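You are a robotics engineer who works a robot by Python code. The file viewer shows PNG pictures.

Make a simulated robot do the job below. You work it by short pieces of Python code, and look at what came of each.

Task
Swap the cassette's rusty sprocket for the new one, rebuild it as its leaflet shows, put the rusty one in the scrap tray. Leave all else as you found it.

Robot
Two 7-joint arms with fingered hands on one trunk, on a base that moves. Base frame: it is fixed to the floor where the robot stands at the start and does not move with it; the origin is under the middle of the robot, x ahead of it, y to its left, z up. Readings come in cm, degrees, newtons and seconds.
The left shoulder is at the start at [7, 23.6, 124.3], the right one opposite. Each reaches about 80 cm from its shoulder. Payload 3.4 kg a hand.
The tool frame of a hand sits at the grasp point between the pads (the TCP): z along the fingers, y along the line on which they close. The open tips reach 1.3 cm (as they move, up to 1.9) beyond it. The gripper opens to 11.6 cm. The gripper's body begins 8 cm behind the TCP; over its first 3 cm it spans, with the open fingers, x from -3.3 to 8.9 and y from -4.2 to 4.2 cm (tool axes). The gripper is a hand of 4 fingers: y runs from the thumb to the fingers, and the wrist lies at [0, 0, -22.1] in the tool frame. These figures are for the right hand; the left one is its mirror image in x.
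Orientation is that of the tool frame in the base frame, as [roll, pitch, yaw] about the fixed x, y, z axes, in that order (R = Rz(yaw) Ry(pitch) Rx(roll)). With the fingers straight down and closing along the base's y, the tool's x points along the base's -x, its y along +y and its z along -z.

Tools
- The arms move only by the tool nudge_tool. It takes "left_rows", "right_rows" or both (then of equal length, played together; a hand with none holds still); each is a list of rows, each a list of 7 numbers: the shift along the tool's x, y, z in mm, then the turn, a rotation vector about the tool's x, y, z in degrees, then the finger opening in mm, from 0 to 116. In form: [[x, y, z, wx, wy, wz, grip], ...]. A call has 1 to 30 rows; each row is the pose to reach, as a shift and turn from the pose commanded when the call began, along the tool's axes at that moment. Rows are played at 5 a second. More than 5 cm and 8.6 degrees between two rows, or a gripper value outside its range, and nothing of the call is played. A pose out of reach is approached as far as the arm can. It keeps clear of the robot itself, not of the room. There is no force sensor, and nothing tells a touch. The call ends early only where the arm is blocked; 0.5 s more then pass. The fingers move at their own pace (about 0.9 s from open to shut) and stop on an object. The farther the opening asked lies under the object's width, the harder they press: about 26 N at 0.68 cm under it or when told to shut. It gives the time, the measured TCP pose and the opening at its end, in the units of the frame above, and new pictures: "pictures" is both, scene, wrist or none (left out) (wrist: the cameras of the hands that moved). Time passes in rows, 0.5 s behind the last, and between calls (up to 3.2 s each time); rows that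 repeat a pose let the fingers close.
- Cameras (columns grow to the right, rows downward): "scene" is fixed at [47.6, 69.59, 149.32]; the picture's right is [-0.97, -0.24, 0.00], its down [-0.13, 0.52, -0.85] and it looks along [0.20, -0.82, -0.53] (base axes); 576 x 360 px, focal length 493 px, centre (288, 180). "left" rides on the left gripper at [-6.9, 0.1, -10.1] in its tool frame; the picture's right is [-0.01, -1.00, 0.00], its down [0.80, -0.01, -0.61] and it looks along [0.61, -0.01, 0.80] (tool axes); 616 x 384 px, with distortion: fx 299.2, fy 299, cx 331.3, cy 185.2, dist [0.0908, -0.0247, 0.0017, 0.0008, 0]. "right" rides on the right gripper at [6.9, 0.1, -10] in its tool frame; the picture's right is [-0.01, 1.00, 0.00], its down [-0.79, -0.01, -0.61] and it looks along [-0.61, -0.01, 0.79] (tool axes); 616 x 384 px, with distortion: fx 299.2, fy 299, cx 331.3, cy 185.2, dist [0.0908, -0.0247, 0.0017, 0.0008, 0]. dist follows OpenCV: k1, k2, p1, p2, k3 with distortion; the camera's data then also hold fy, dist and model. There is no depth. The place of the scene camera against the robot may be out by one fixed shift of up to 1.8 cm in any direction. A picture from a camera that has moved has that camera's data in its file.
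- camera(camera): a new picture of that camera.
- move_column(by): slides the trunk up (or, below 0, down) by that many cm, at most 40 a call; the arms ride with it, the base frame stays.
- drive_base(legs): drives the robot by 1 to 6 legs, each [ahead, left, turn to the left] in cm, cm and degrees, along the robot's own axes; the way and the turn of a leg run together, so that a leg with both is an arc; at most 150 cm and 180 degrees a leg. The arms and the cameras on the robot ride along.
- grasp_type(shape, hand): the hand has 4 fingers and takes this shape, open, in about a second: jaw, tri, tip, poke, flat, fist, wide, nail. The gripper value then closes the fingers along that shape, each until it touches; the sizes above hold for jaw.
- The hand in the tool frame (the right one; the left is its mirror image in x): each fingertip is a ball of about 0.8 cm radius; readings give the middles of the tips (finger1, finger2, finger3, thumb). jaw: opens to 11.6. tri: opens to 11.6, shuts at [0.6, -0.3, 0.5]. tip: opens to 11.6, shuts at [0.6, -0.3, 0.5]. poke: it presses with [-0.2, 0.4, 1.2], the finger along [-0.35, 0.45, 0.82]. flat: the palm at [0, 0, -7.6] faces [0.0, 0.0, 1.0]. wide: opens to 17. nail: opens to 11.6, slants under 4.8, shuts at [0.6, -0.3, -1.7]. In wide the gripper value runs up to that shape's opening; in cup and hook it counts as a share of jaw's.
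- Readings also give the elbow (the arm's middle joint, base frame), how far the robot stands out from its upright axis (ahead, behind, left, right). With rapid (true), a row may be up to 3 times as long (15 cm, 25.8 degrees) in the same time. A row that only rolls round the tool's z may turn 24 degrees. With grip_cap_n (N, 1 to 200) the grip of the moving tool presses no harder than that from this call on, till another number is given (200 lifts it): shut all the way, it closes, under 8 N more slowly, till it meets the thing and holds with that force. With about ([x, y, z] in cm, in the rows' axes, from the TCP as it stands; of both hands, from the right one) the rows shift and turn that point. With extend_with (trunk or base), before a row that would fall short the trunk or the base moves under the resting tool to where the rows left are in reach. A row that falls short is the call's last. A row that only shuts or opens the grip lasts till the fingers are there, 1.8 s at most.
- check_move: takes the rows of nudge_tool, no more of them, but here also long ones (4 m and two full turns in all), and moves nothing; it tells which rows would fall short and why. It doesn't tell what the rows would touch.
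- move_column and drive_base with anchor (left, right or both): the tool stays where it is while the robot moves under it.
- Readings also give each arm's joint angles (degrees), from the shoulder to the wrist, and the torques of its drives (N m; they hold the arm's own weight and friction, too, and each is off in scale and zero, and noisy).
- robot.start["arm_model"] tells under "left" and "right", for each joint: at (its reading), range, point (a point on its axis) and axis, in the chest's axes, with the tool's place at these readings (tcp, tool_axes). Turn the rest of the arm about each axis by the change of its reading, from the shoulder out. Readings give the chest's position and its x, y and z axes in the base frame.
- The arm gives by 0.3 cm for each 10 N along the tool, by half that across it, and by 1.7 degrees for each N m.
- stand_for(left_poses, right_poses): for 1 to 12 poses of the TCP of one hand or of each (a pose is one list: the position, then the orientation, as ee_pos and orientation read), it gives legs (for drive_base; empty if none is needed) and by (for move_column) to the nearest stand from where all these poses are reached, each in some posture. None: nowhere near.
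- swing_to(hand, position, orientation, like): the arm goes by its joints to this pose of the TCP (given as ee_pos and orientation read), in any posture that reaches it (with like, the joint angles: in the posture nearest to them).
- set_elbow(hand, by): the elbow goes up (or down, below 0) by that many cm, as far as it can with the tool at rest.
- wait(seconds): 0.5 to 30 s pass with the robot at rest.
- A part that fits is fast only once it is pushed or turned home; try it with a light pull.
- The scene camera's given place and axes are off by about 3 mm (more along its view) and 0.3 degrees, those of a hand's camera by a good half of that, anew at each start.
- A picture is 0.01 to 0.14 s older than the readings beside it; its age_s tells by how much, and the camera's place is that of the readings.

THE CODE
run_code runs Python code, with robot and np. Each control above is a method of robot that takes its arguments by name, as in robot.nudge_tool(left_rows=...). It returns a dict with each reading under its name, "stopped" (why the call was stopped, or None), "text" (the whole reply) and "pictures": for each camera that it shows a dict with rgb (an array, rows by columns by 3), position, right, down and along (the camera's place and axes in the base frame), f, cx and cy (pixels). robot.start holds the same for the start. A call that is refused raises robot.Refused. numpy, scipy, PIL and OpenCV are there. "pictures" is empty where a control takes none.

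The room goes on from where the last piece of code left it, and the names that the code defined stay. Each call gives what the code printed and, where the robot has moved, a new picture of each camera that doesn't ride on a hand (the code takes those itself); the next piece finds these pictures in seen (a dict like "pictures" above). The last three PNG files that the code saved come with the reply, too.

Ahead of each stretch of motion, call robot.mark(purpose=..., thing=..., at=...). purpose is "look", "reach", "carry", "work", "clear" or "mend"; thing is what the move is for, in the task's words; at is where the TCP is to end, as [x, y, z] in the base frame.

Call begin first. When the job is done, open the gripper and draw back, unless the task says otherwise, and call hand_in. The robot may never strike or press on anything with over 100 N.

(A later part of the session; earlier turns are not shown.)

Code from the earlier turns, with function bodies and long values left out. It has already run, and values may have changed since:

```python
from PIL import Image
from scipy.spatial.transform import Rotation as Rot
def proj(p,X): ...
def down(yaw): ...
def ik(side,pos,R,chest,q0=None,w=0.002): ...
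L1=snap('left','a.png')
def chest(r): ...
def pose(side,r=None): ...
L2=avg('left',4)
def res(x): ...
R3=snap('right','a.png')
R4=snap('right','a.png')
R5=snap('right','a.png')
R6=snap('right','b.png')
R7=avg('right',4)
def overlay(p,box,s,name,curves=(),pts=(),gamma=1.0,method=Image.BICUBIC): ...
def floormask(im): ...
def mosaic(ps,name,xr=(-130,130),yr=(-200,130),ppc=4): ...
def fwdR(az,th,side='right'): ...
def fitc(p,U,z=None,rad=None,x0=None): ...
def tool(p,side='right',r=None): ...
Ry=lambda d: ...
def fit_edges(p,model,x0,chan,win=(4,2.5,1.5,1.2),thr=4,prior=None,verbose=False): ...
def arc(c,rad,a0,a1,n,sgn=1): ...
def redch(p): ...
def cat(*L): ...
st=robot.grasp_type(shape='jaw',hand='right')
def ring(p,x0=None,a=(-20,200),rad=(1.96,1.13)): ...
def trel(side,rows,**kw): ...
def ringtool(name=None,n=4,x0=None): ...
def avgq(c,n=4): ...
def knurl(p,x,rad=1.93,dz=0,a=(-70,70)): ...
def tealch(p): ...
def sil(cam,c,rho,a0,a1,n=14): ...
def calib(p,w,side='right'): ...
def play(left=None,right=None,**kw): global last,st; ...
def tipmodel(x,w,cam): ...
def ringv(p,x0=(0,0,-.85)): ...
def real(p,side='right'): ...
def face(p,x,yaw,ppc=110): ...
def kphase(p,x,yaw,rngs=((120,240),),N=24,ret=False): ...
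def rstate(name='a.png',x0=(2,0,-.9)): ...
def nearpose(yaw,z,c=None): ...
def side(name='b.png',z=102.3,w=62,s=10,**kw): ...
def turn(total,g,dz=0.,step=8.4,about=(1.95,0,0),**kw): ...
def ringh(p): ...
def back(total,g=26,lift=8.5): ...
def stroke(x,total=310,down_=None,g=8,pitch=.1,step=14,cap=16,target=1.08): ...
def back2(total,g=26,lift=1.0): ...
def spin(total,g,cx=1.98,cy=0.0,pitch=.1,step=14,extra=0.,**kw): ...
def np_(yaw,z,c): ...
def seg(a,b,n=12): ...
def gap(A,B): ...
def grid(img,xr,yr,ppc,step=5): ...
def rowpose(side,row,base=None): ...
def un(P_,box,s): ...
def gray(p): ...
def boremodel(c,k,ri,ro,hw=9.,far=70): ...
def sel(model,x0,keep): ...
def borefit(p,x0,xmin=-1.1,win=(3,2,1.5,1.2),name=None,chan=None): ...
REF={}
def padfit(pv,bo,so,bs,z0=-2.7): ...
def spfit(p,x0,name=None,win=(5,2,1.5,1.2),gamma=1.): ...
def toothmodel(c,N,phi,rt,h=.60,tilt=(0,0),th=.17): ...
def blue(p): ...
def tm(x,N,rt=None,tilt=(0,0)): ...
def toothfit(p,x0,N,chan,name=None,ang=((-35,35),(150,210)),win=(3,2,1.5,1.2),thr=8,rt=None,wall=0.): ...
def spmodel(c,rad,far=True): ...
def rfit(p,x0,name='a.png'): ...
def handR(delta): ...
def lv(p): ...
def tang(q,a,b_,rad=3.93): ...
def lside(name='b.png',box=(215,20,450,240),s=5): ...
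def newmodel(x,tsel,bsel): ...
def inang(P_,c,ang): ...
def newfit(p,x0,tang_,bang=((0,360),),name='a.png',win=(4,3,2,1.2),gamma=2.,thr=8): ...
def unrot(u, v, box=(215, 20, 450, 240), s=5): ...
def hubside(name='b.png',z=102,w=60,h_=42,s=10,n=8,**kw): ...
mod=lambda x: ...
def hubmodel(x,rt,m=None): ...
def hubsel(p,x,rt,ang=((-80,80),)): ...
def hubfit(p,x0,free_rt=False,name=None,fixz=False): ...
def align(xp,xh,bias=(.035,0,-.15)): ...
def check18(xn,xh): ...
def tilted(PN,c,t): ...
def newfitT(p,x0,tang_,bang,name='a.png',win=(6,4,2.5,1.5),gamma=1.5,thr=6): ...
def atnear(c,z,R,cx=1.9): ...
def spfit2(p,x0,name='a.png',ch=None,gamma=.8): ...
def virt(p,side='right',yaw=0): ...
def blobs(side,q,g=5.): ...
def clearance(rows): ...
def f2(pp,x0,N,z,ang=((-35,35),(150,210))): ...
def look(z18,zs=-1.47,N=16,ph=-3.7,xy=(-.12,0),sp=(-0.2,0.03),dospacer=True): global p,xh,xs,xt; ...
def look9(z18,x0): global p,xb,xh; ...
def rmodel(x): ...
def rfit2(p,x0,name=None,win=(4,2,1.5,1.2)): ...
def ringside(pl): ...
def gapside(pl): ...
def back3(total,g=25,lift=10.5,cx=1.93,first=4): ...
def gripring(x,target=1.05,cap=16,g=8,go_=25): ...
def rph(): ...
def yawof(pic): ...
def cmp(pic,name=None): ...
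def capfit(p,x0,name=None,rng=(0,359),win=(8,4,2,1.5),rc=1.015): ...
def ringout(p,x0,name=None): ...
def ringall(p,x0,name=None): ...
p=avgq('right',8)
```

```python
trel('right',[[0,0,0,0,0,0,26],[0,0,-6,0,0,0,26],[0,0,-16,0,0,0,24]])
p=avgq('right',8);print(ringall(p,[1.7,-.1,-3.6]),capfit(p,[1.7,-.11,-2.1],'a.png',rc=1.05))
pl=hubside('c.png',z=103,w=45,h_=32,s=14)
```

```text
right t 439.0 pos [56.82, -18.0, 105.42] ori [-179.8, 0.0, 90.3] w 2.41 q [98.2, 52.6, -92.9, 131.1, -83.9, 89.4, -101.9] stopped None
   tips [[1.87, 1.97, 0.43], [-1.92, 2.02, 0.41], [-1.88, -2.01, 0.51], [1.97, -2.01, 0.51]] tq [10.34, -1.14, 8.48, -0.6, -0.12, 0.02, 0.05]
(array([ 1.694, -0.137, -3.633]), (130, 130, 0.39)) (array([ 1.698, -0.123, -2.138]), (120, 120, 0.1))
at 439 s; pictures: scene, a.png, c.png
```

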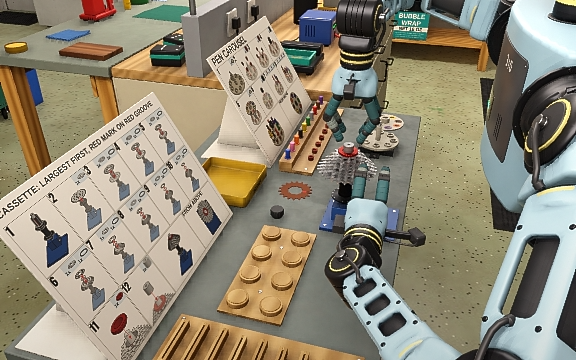

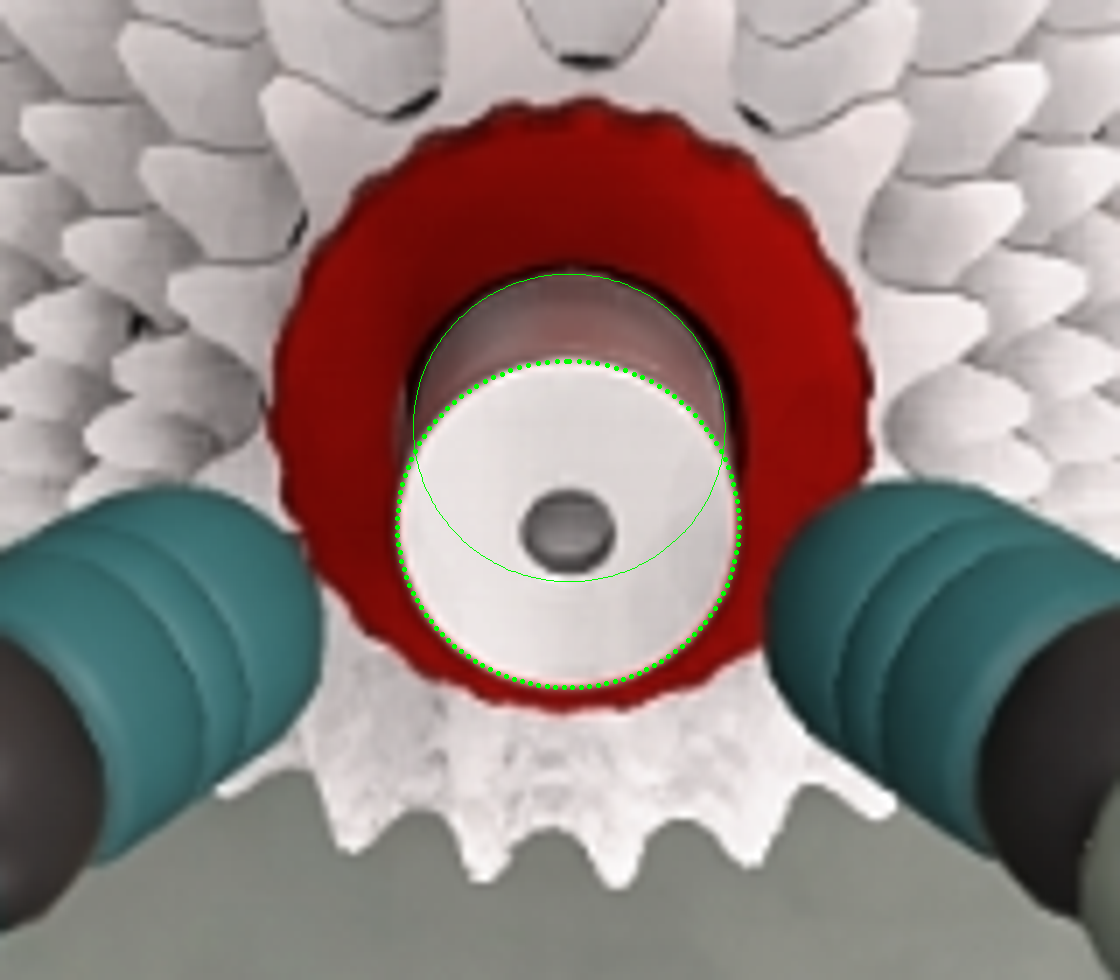

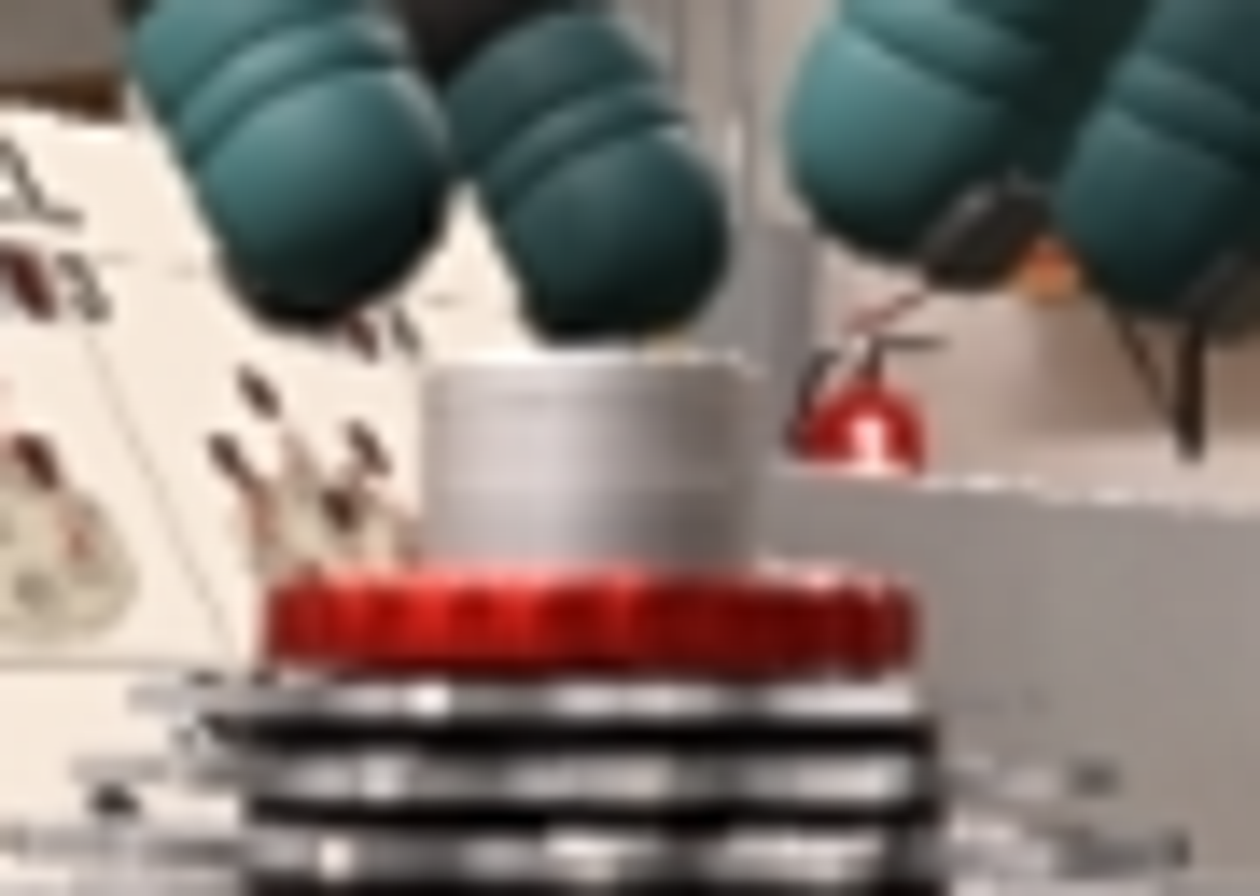

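```python
pl0=pl
trel('right',[[-1.5,1,0,0,0,0,0],[-1.6,1,2,0,0,0,0],[-1.6,1,5,0,0,0,0],[-1.6,1,8,0,0,0,0],[-1.6,1,11,0,0,0,0]],grip_cap_n=10)
p=avgq('right',8);overlay(p,(220,40,440,220),5.5,'a.png');print(ringall(p,[1.88,0,-3.0]))
pl=hubside('c.png',z=103,w=45,h_=32,s=14)
```

```text
right t 440.5 pos [56.77, -18.1, 104.98] ori [179.9, -0.7, 90.4] w 0.01 q [97.2, 53.3, -93.3, 131.1, -85.1, 88.4, -102.6] stopped None
   tips [[1.92, 0.87, 0.45], [-1.9, 0.7, 0.35], [-1.88, -0.43, 0.55], [1.94, -0.87, 0.5]] tq [4.66, -0.93, 2.42, 0.12, -0.17, -0.13, 0.05]
(array([ 1.785, -0.014, -3.128]), (125, 130, 0.3))
at 441 s; pictures: scene, a.png, c.png
```

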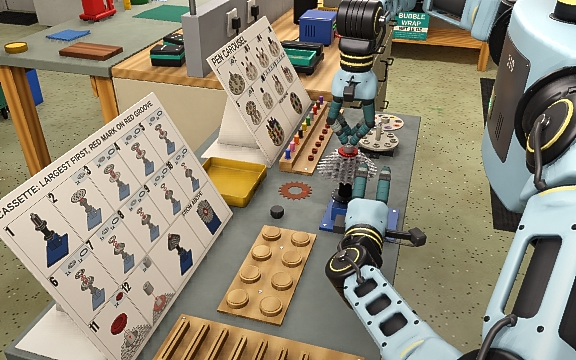

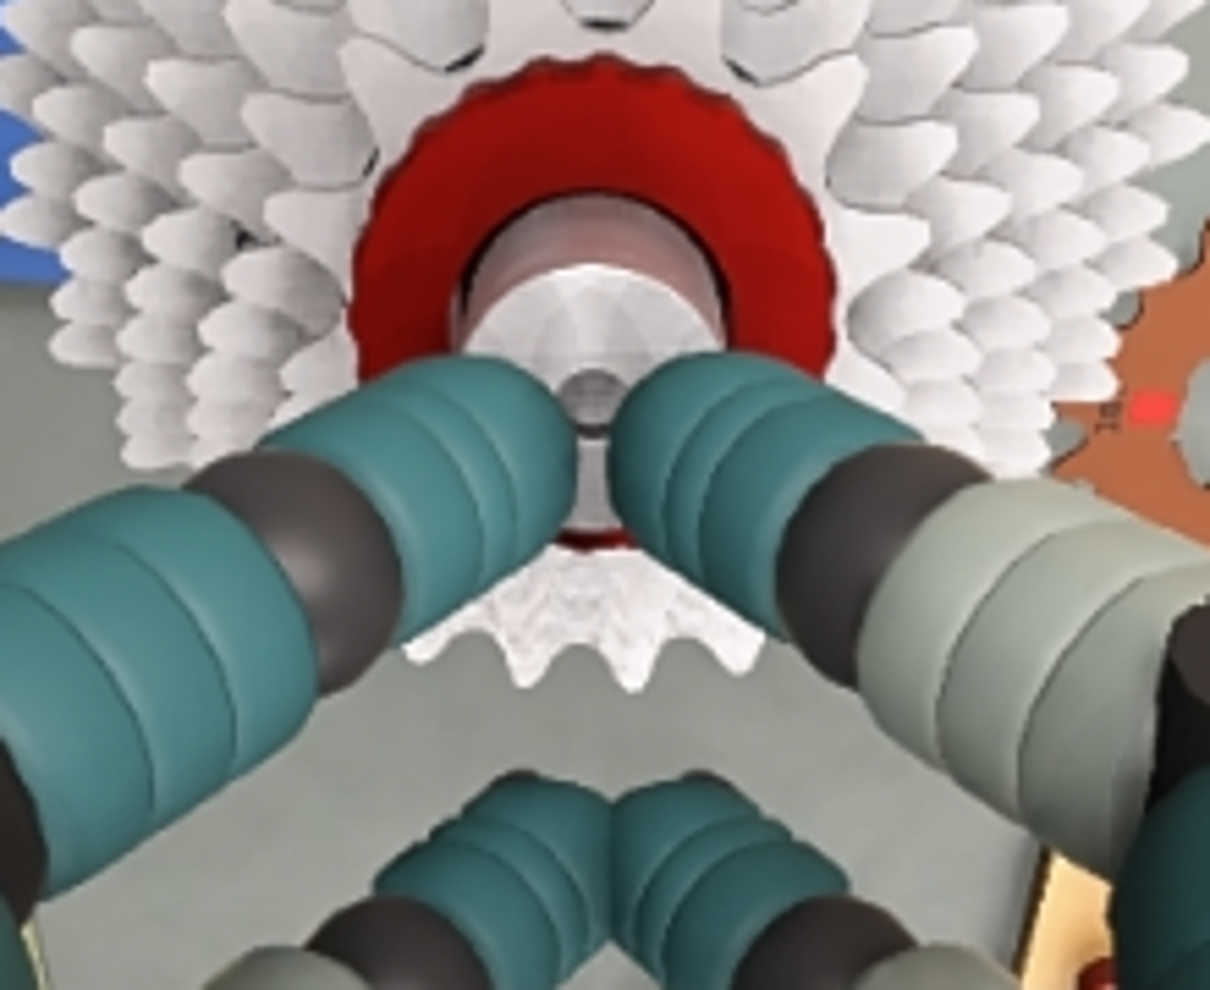

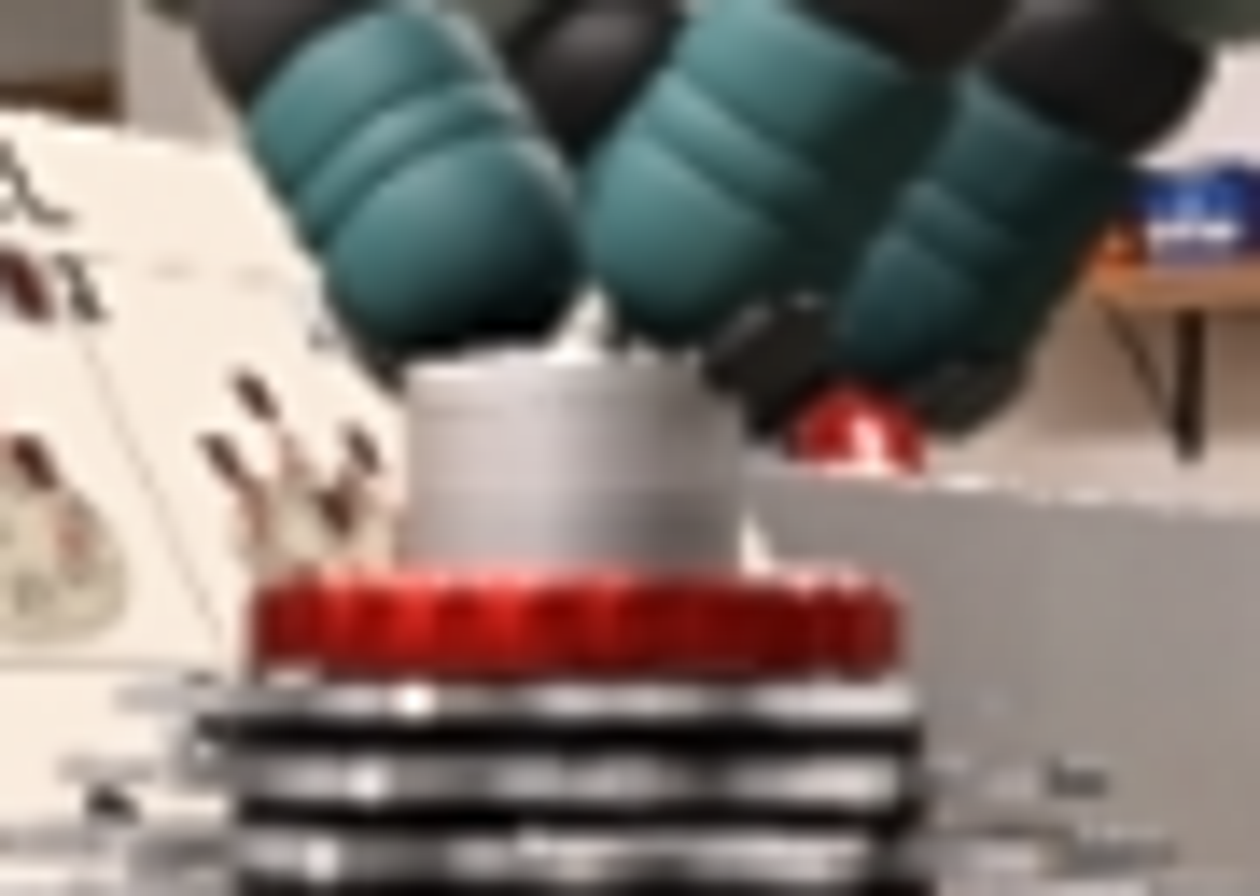

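```python
def joint(pic,x0,name=None,capr=(0,359)):
    pv=virt(pic);x=np.array(x0,float)
    xr_,q1=fit_edges(pv,lambda y:cat(arc(y,1.145,-70,70,40,-1),arc(y,1.975,60,140,40),arc(y,1.975,-140,-60,40),arc(y-[0,0,.5],1.975,-50,50,40)),x[:3],redch(pic),win=(5,3,2,1.5),thr=12)
    y,q2=fit_edges(pv,lambda y:cat(arc([xr_[0],y[0],y[1]],y[2],capr[0],capr[1],120)),[x[1],xr_[2]+1.35,1.05],pic['rgb'][...,2].astype(float),win=(5,3,2,1.5),thr=8)
    print(name,'ring',xr_,q1,'cap',y,q2,'h',round(y[1]-xr_[2],3))
joint(R4,[1.78,-.1,-1.72],'R4')
for n in ('R2','R3'):
    pic=globals()[n];c=pic['position'];print(n,c,yawof(pic))
joint(R3,[.5,-.1,-4.6],'R3')
overlay(R3,(220,20,440,200),5.5,'a.png')
Image.fromarray(L2['rgb']).resize((1540,960),Image.BICUBIC).save('b.png')
Image.fromarray(np.hstack([R5['rgb'][20:220,220:440],R6['rgb'][20:220,220:440],R7['rgb'][20:220,220:440]])).resize((1650,500),Image.BICUBIC).save('c.png')
```

```text
R4 ring [ 1.807 -0.102 -1.669] (121, 160, 0.29) cap [-0.092 -0.25   1.04 ] (120, 120, 0.1) h 1.419
R2 [ 56.94 -23.18 124.17] -90.39768370443255
R3 [ 56.56 -22.29 116.64] -90.49236608745574
R3 ring [ 0.52   0.258 -4.693] (122, 160, 0.11) cap [ 0.26  -3.275  1.044] (120, 120, 0.08) h 1.418
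at 441 s; pictures: a.png, b.png, c.png
```

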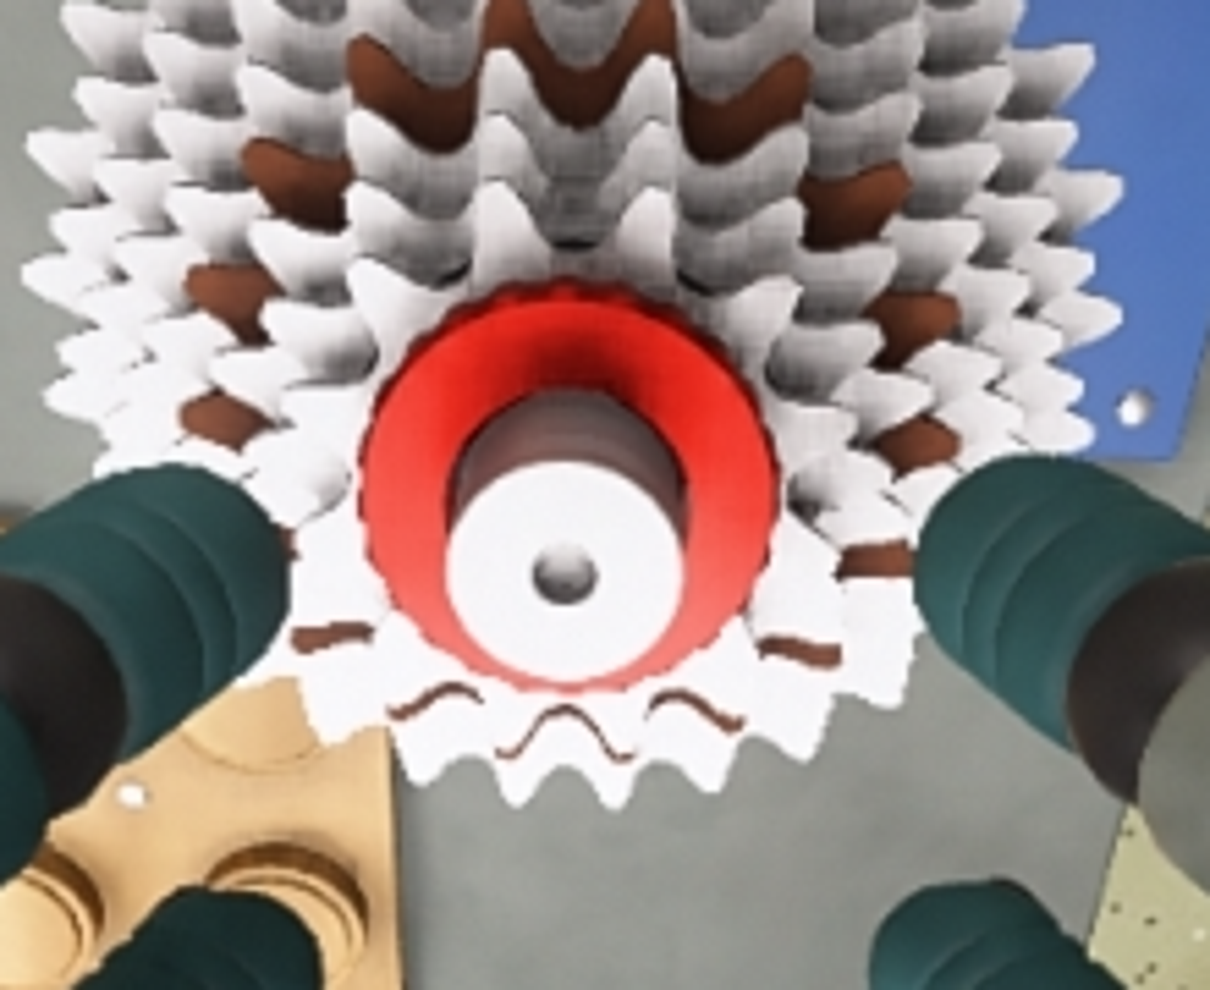

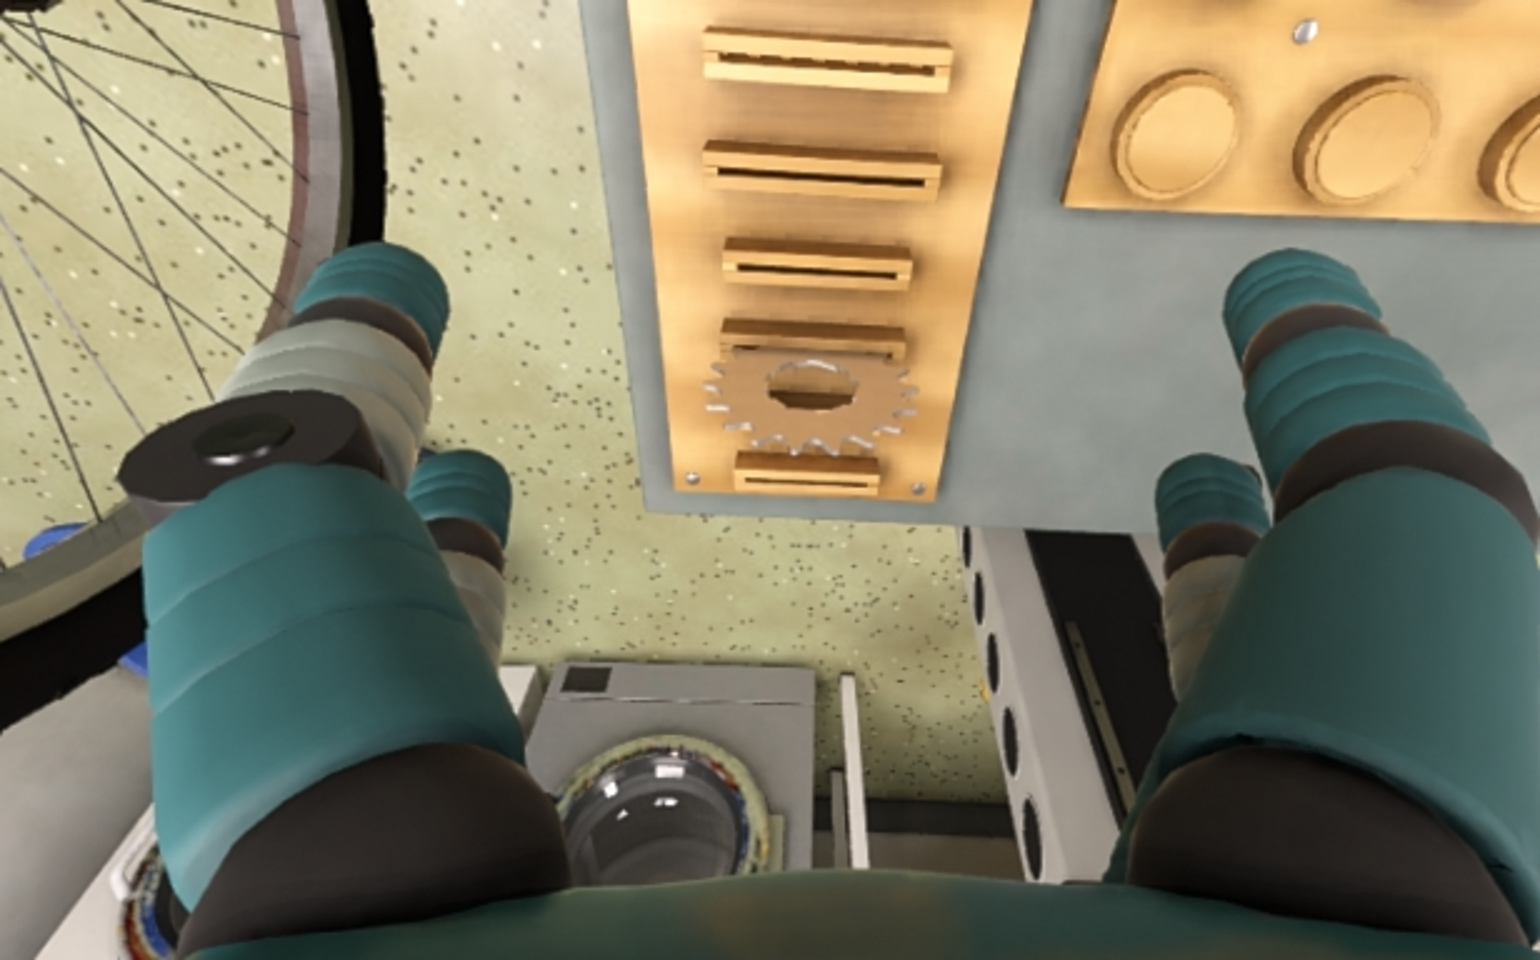

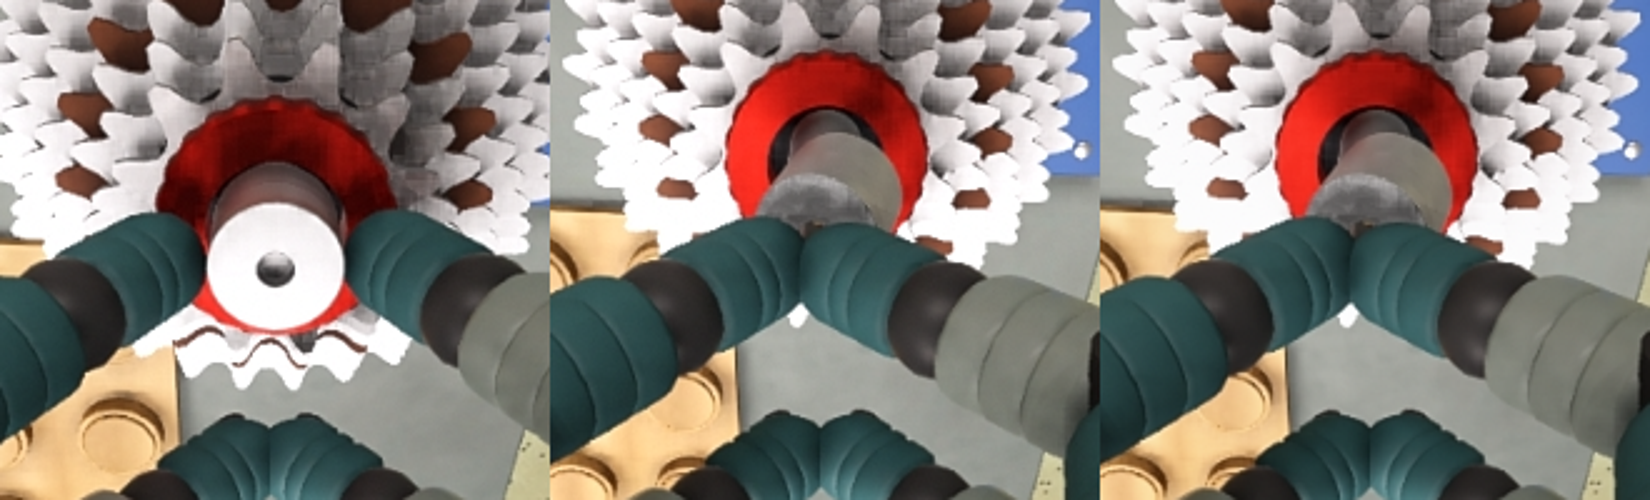

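```python
trel('right',[[0,0,-3,0,0,0,0],[0,0,-6,0,0,0,0],[0,0,-8.2,0,0,0,0]])
p=avgq('right',8);overlay(p,(220,40,440,220),5.5,'a.png');print(ringall(p,[1.8,0,-3.2]))
pl=hubside('c.png',z=103,w=45,h_=32,s=14)
```

```text
right t 441.4 pos [56.88, -18.23, 105.02] ori [-179.9, -0.2, 90.3] w 0.01 q [97.5, 53.1, -93.1, 131.1, -84.7, 89.0, -102.4] stopped None
   tips [[1.92, 0.87, 0.45], [-1.9, 0.7, 0.35], [-1.88, -0.43, 0.55], [1.94, -0.87, 0.5]] tq [11.51, -0.39, 9.25, -1.06, -0.45, 0.43, 0.08]
(array([ 1.78 ,  0.014, -3.189]), (129, 130, 0.31))
at 441 s; pictures: scene, a.png, c.png
```

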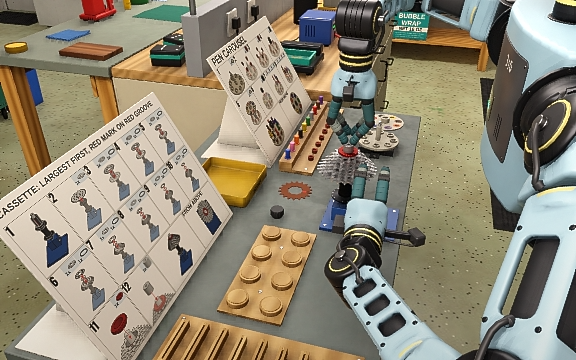

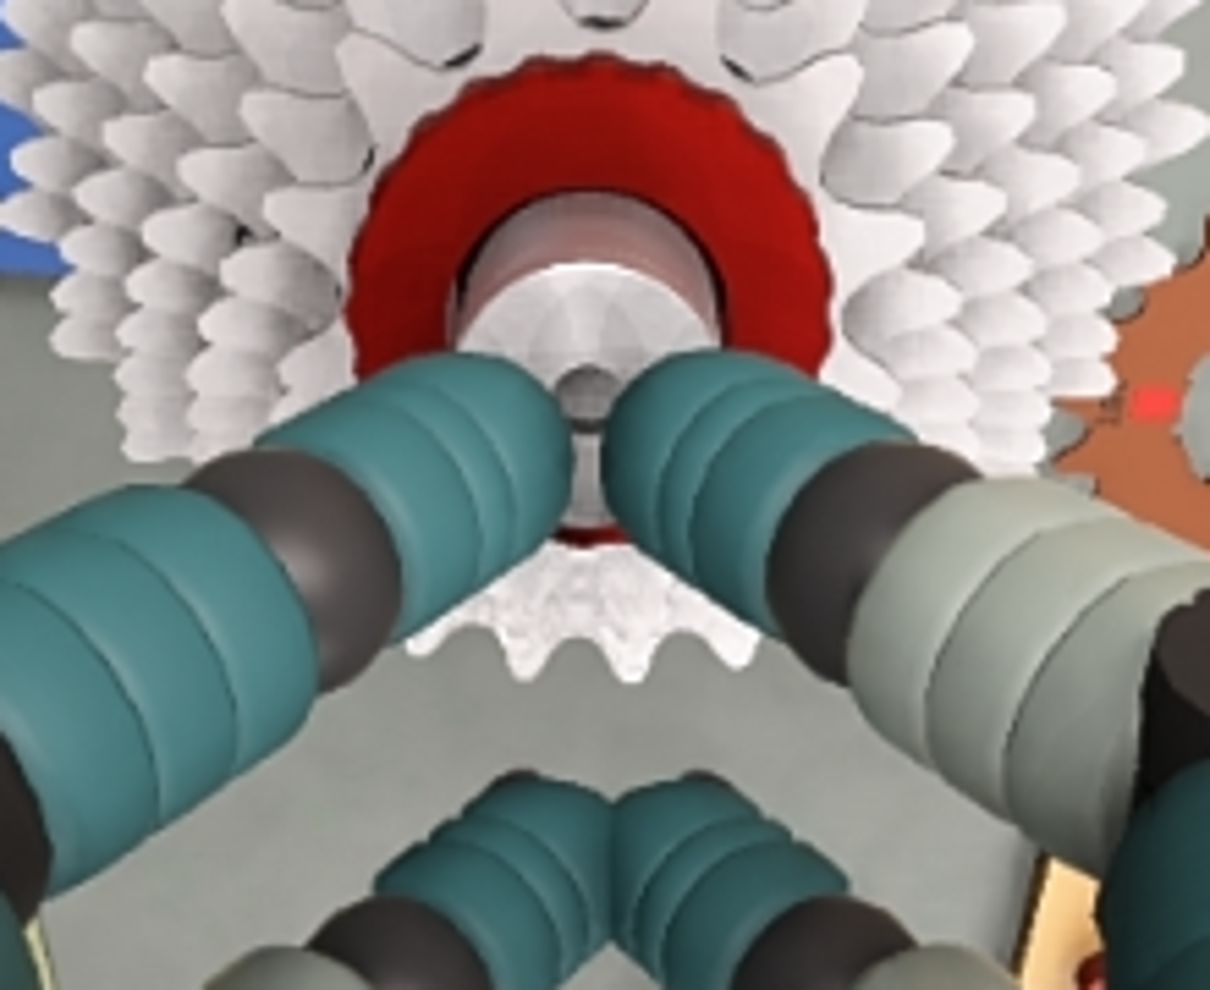

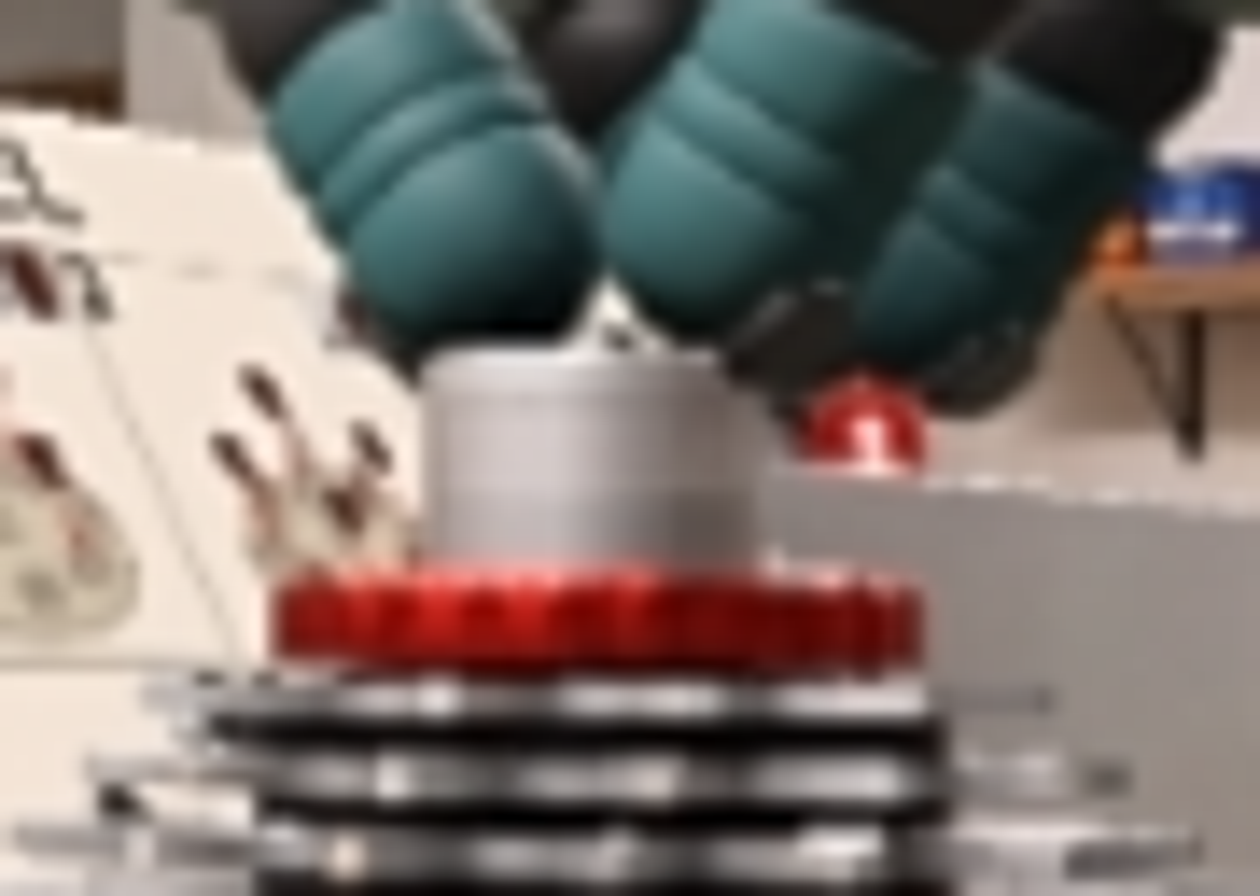

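```python
robot.mark(purpose='clear',thing='end cap',at=[56.85,-18.2,106.3])
trel('right',[[0,0,1,0,0,0,0],[0,0,1,0,0,0,30],[0,0,-5,0,0,0,34],[0,0,-12,0,0,0,38]])
p=avgq('right',12);pcap=p;joint(p,[1.78,0,-4.4],'now');overlay(p,(220,20,440,200),5.5,'a.png')
pl=hubside('c.png',z=103,w=45,h_=32,s=14,n=16)
for n in ('L0','L1'):
    pass
Image.fromarray(L1['rgb']).resize((1540,960),Image.BICUBIC).save('b.png')
```

```text
right t 443.3 pos [56.95, -18.22, 106.32] ori [-179.9, -0.1, 90.2] w 3.86 q [98.7, 53.0, -91.6, 130.9, -82.6, 90.5, -102.4] stopped None
   tips [[1.91, 2.74, 0.55], [-1.92, 2.69, 0.54], [-1.92, -2.7, 0.54], [1.9, -2.64, 0.37]] tq [10.1, -1.0, 8.72, -0.59, -0.11, 0.02, 0.01]
now ring [ 1.857 -0.002 -4.556] (159, 160, 0.3) cap [-0.007 -3.126  1.056] (119, 120, 0.09) h 1.429
at 443 s; pictures: scene, a.png, c.png, b.png
```

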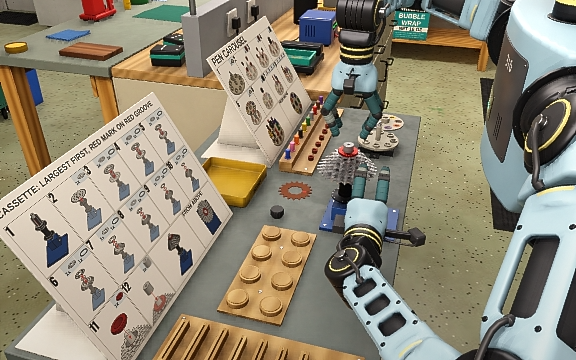

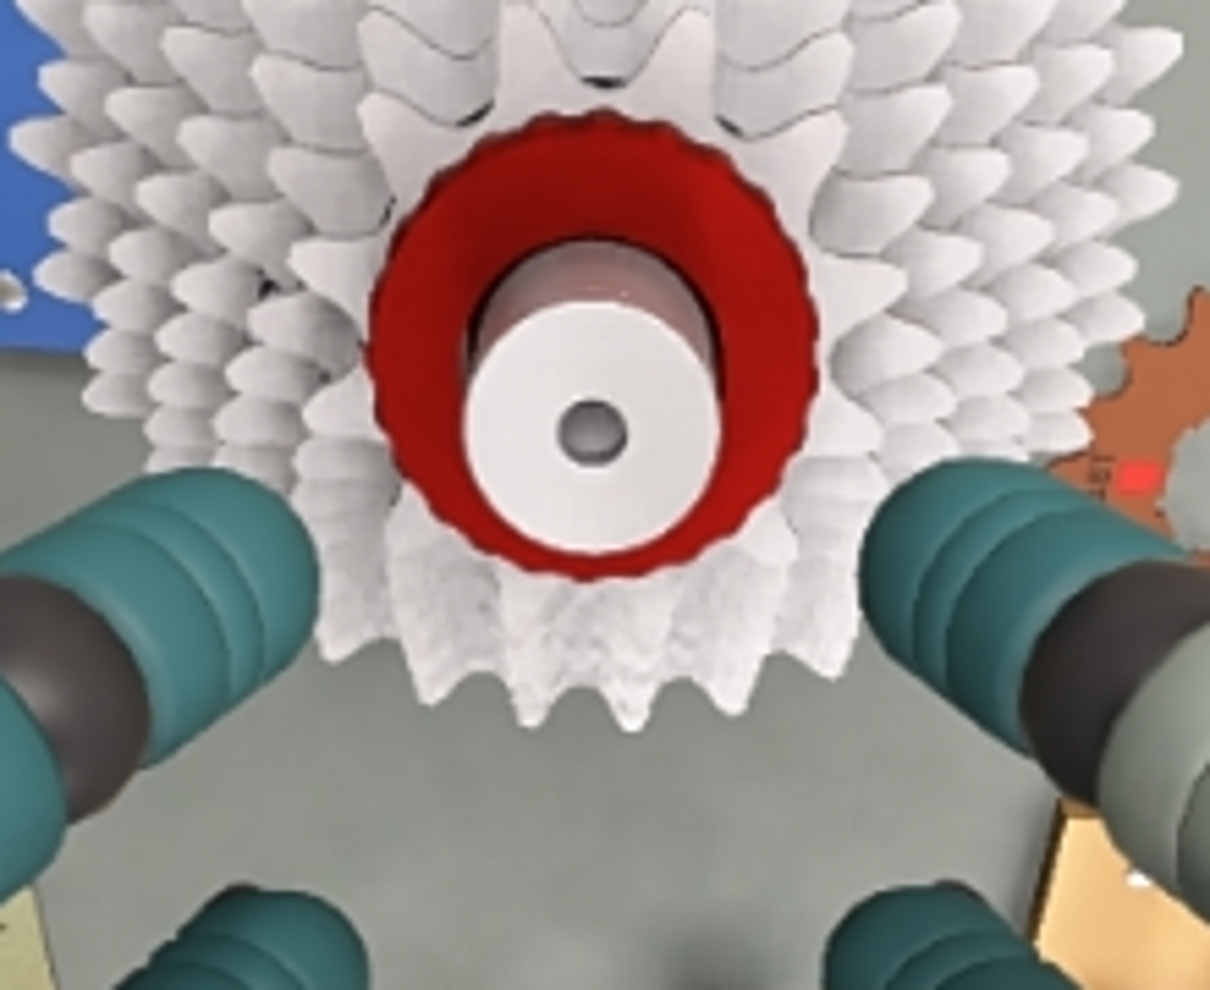

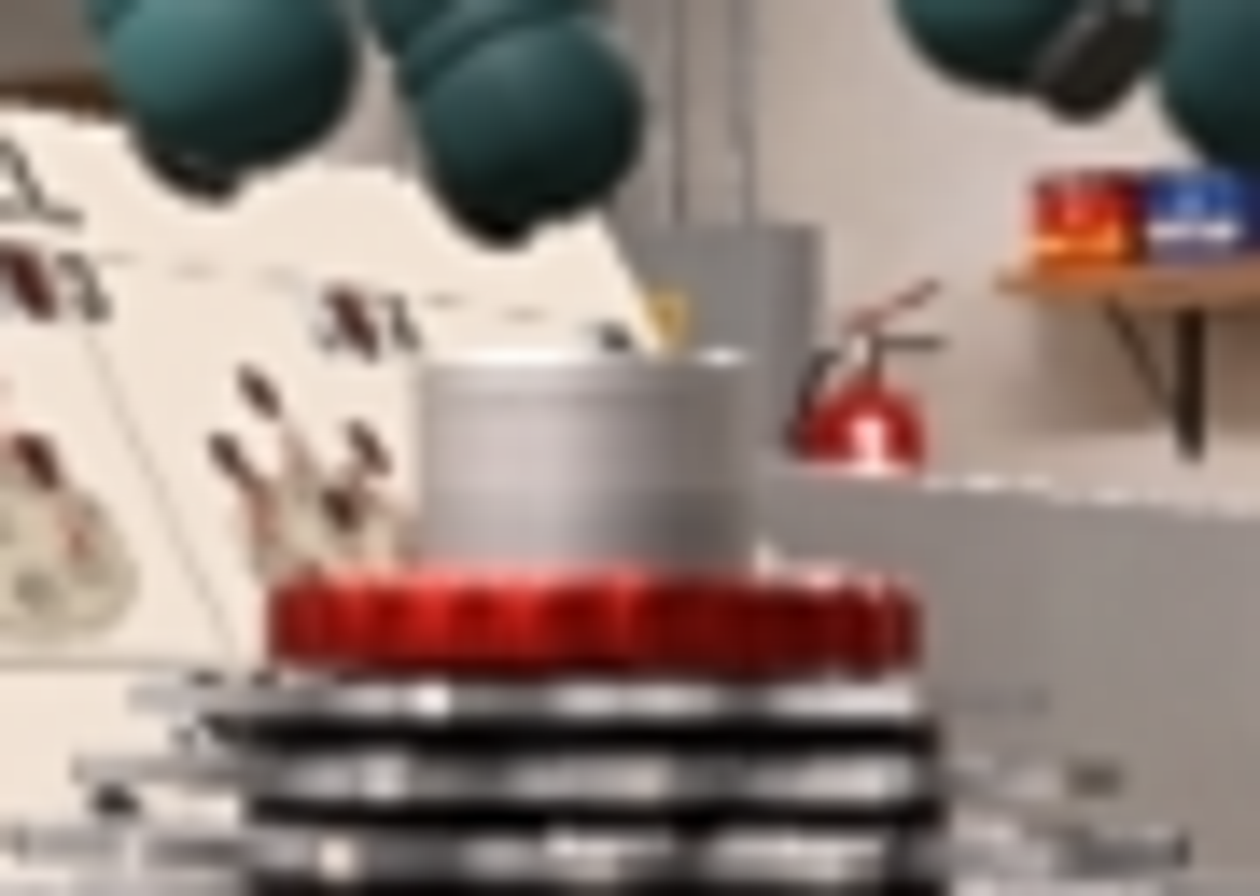

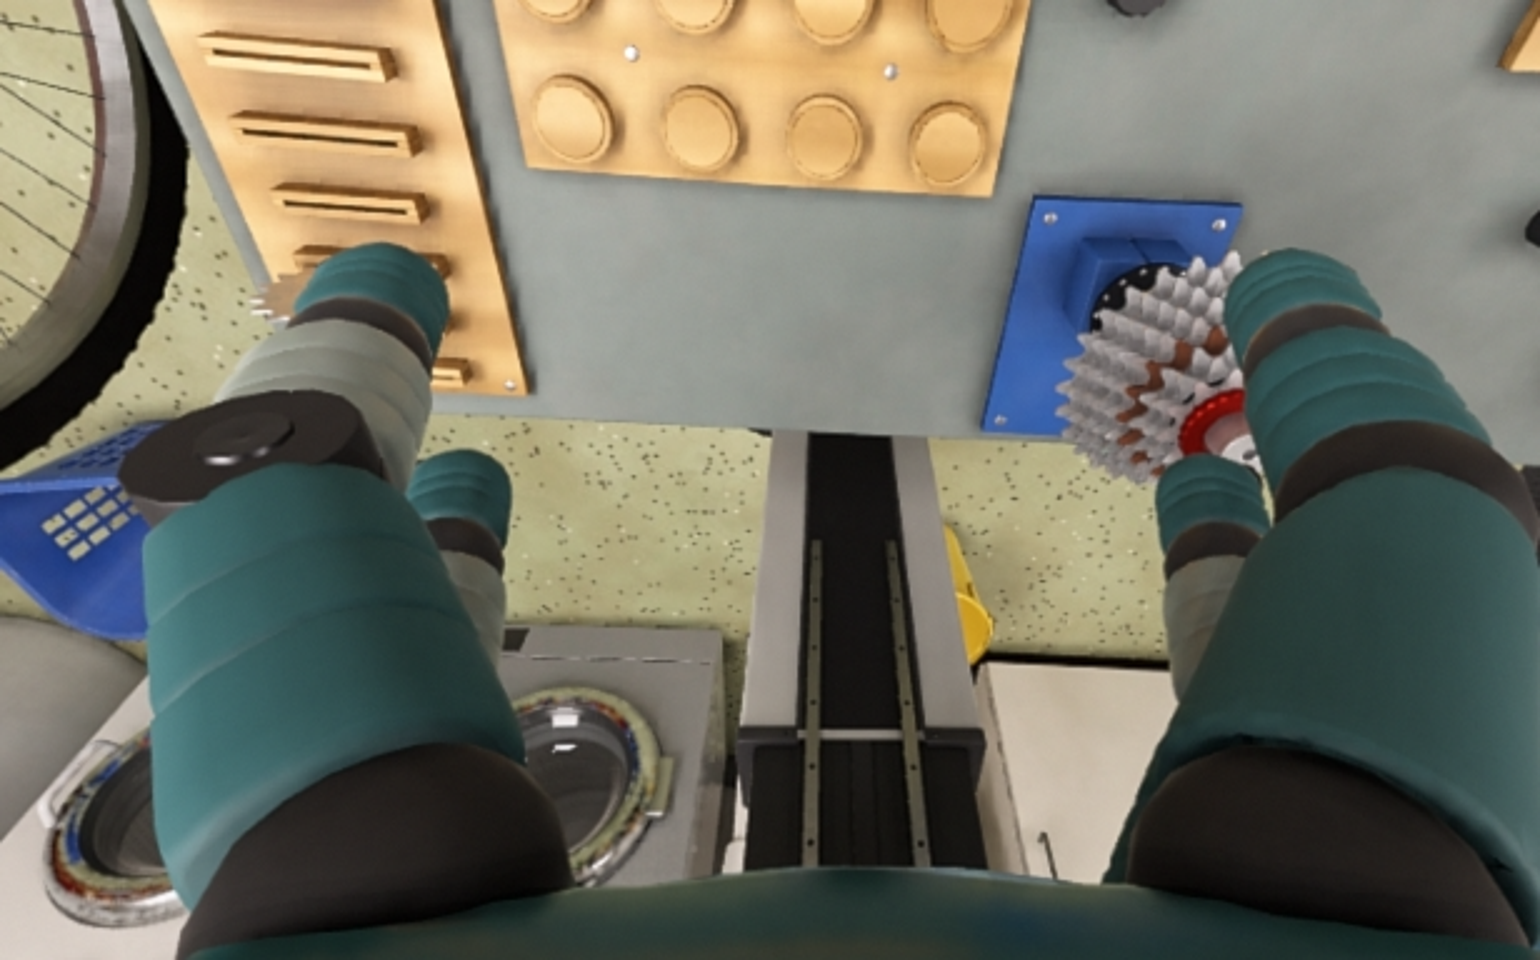

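```python
print(st['chest position'],st['trunk travel left (down, up)'],st['left_ee_pos'],st['left_orientation'],st['left_elbow'])
q=st['right_joint angles']
for P_,y in (((69.14,-24,90),-2.5),((69.14,-24,87.3),-2.5),((76,-23,92),-2.5),((82.5,-22.5,91.5),-2.5),((82.5,-22.5,87.6),-2.5),((84,-22.5,87.6),-2.5)):
    q,e=ik('right',np.array(P_),down(y),chest(st),q);print(P_,np.round(q),round(e,3))
P0_,R0_=pose('right')
def row_(P_,R_,g): return [*(R0_.T@(np.array(P_)-P0_)*10),*np.degrees(Rot.from_matrix(R0_.T@R_).as_rotvec()),g]
r=robot.check_move(right_rows=[[float(v) for v in row_(P_,down(-2.5),62)] for P_ in ((69.14,-24,95),(69.14,-24,87.3),(72,-24,92),(83,-22.5,91.5),(83,-22.5,87.6))]);print(r['text'])
ps=avgq('scene',6);overlay(ps,(170,120,350,240),7,'a.png')
Image.fromarray(pcap['rgb']).resize((1540,960),Image.BICUBIC).save('b.png')
print(REF['R_seat'][1],REF['R_seat'][2:],REF['R_up'][2:])
```

```text
[22.23, -3.49, 125.16] [-75.8, 18.2] [50.93, -3.95, 101.56] [89.8, -0.1, 0.0] [36.41, 42.96, 111.75]
(69.14, -24, 90) [  80.   47. -100.   98.  -99.   74.  -35.] 0.001
(69.14, -24, 87.3) [  77.   46. -101.   95. -101.   71.  -36.] 0.0
(76, -23, 92) [ 81.  36. -97.  78. -94.  77. -45.] 0.001
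(82.5, -22.5, 91.5) [ 80.  21. -95.  48. -92.  77. -59.] 0.002
(82.5, -22.5, 87.6) [ 76.  17. -95.  42. -92.  74. -62.] 0.0
(84, -22.5, 87.6) [ 75.  10. -94.  28. -91.  74. -69.] 0.002
every row is in reach
right fingertips at the last pose, as now bent (base frame): [[84.7, -25.2, 87.2], [80.9, -25.0, 87.2], [81.2, -19.6, 87.2], [85.0, -19.8, 87.3]]
(array([ 56.86, -16.14, 101.7 ]), array([[ 0.999, -0.047,  0.005],
       [-0.047, -0.999,  0.003],
       [ 0.005, -0.003, -1.   ]])) (array([-0.09 ,  0.026, -1.524, 10.131]),) (array([-0.092,  0.029, -1.554, 10.001]),)
at 443 s; pictures: scene, a.png, b.png
```

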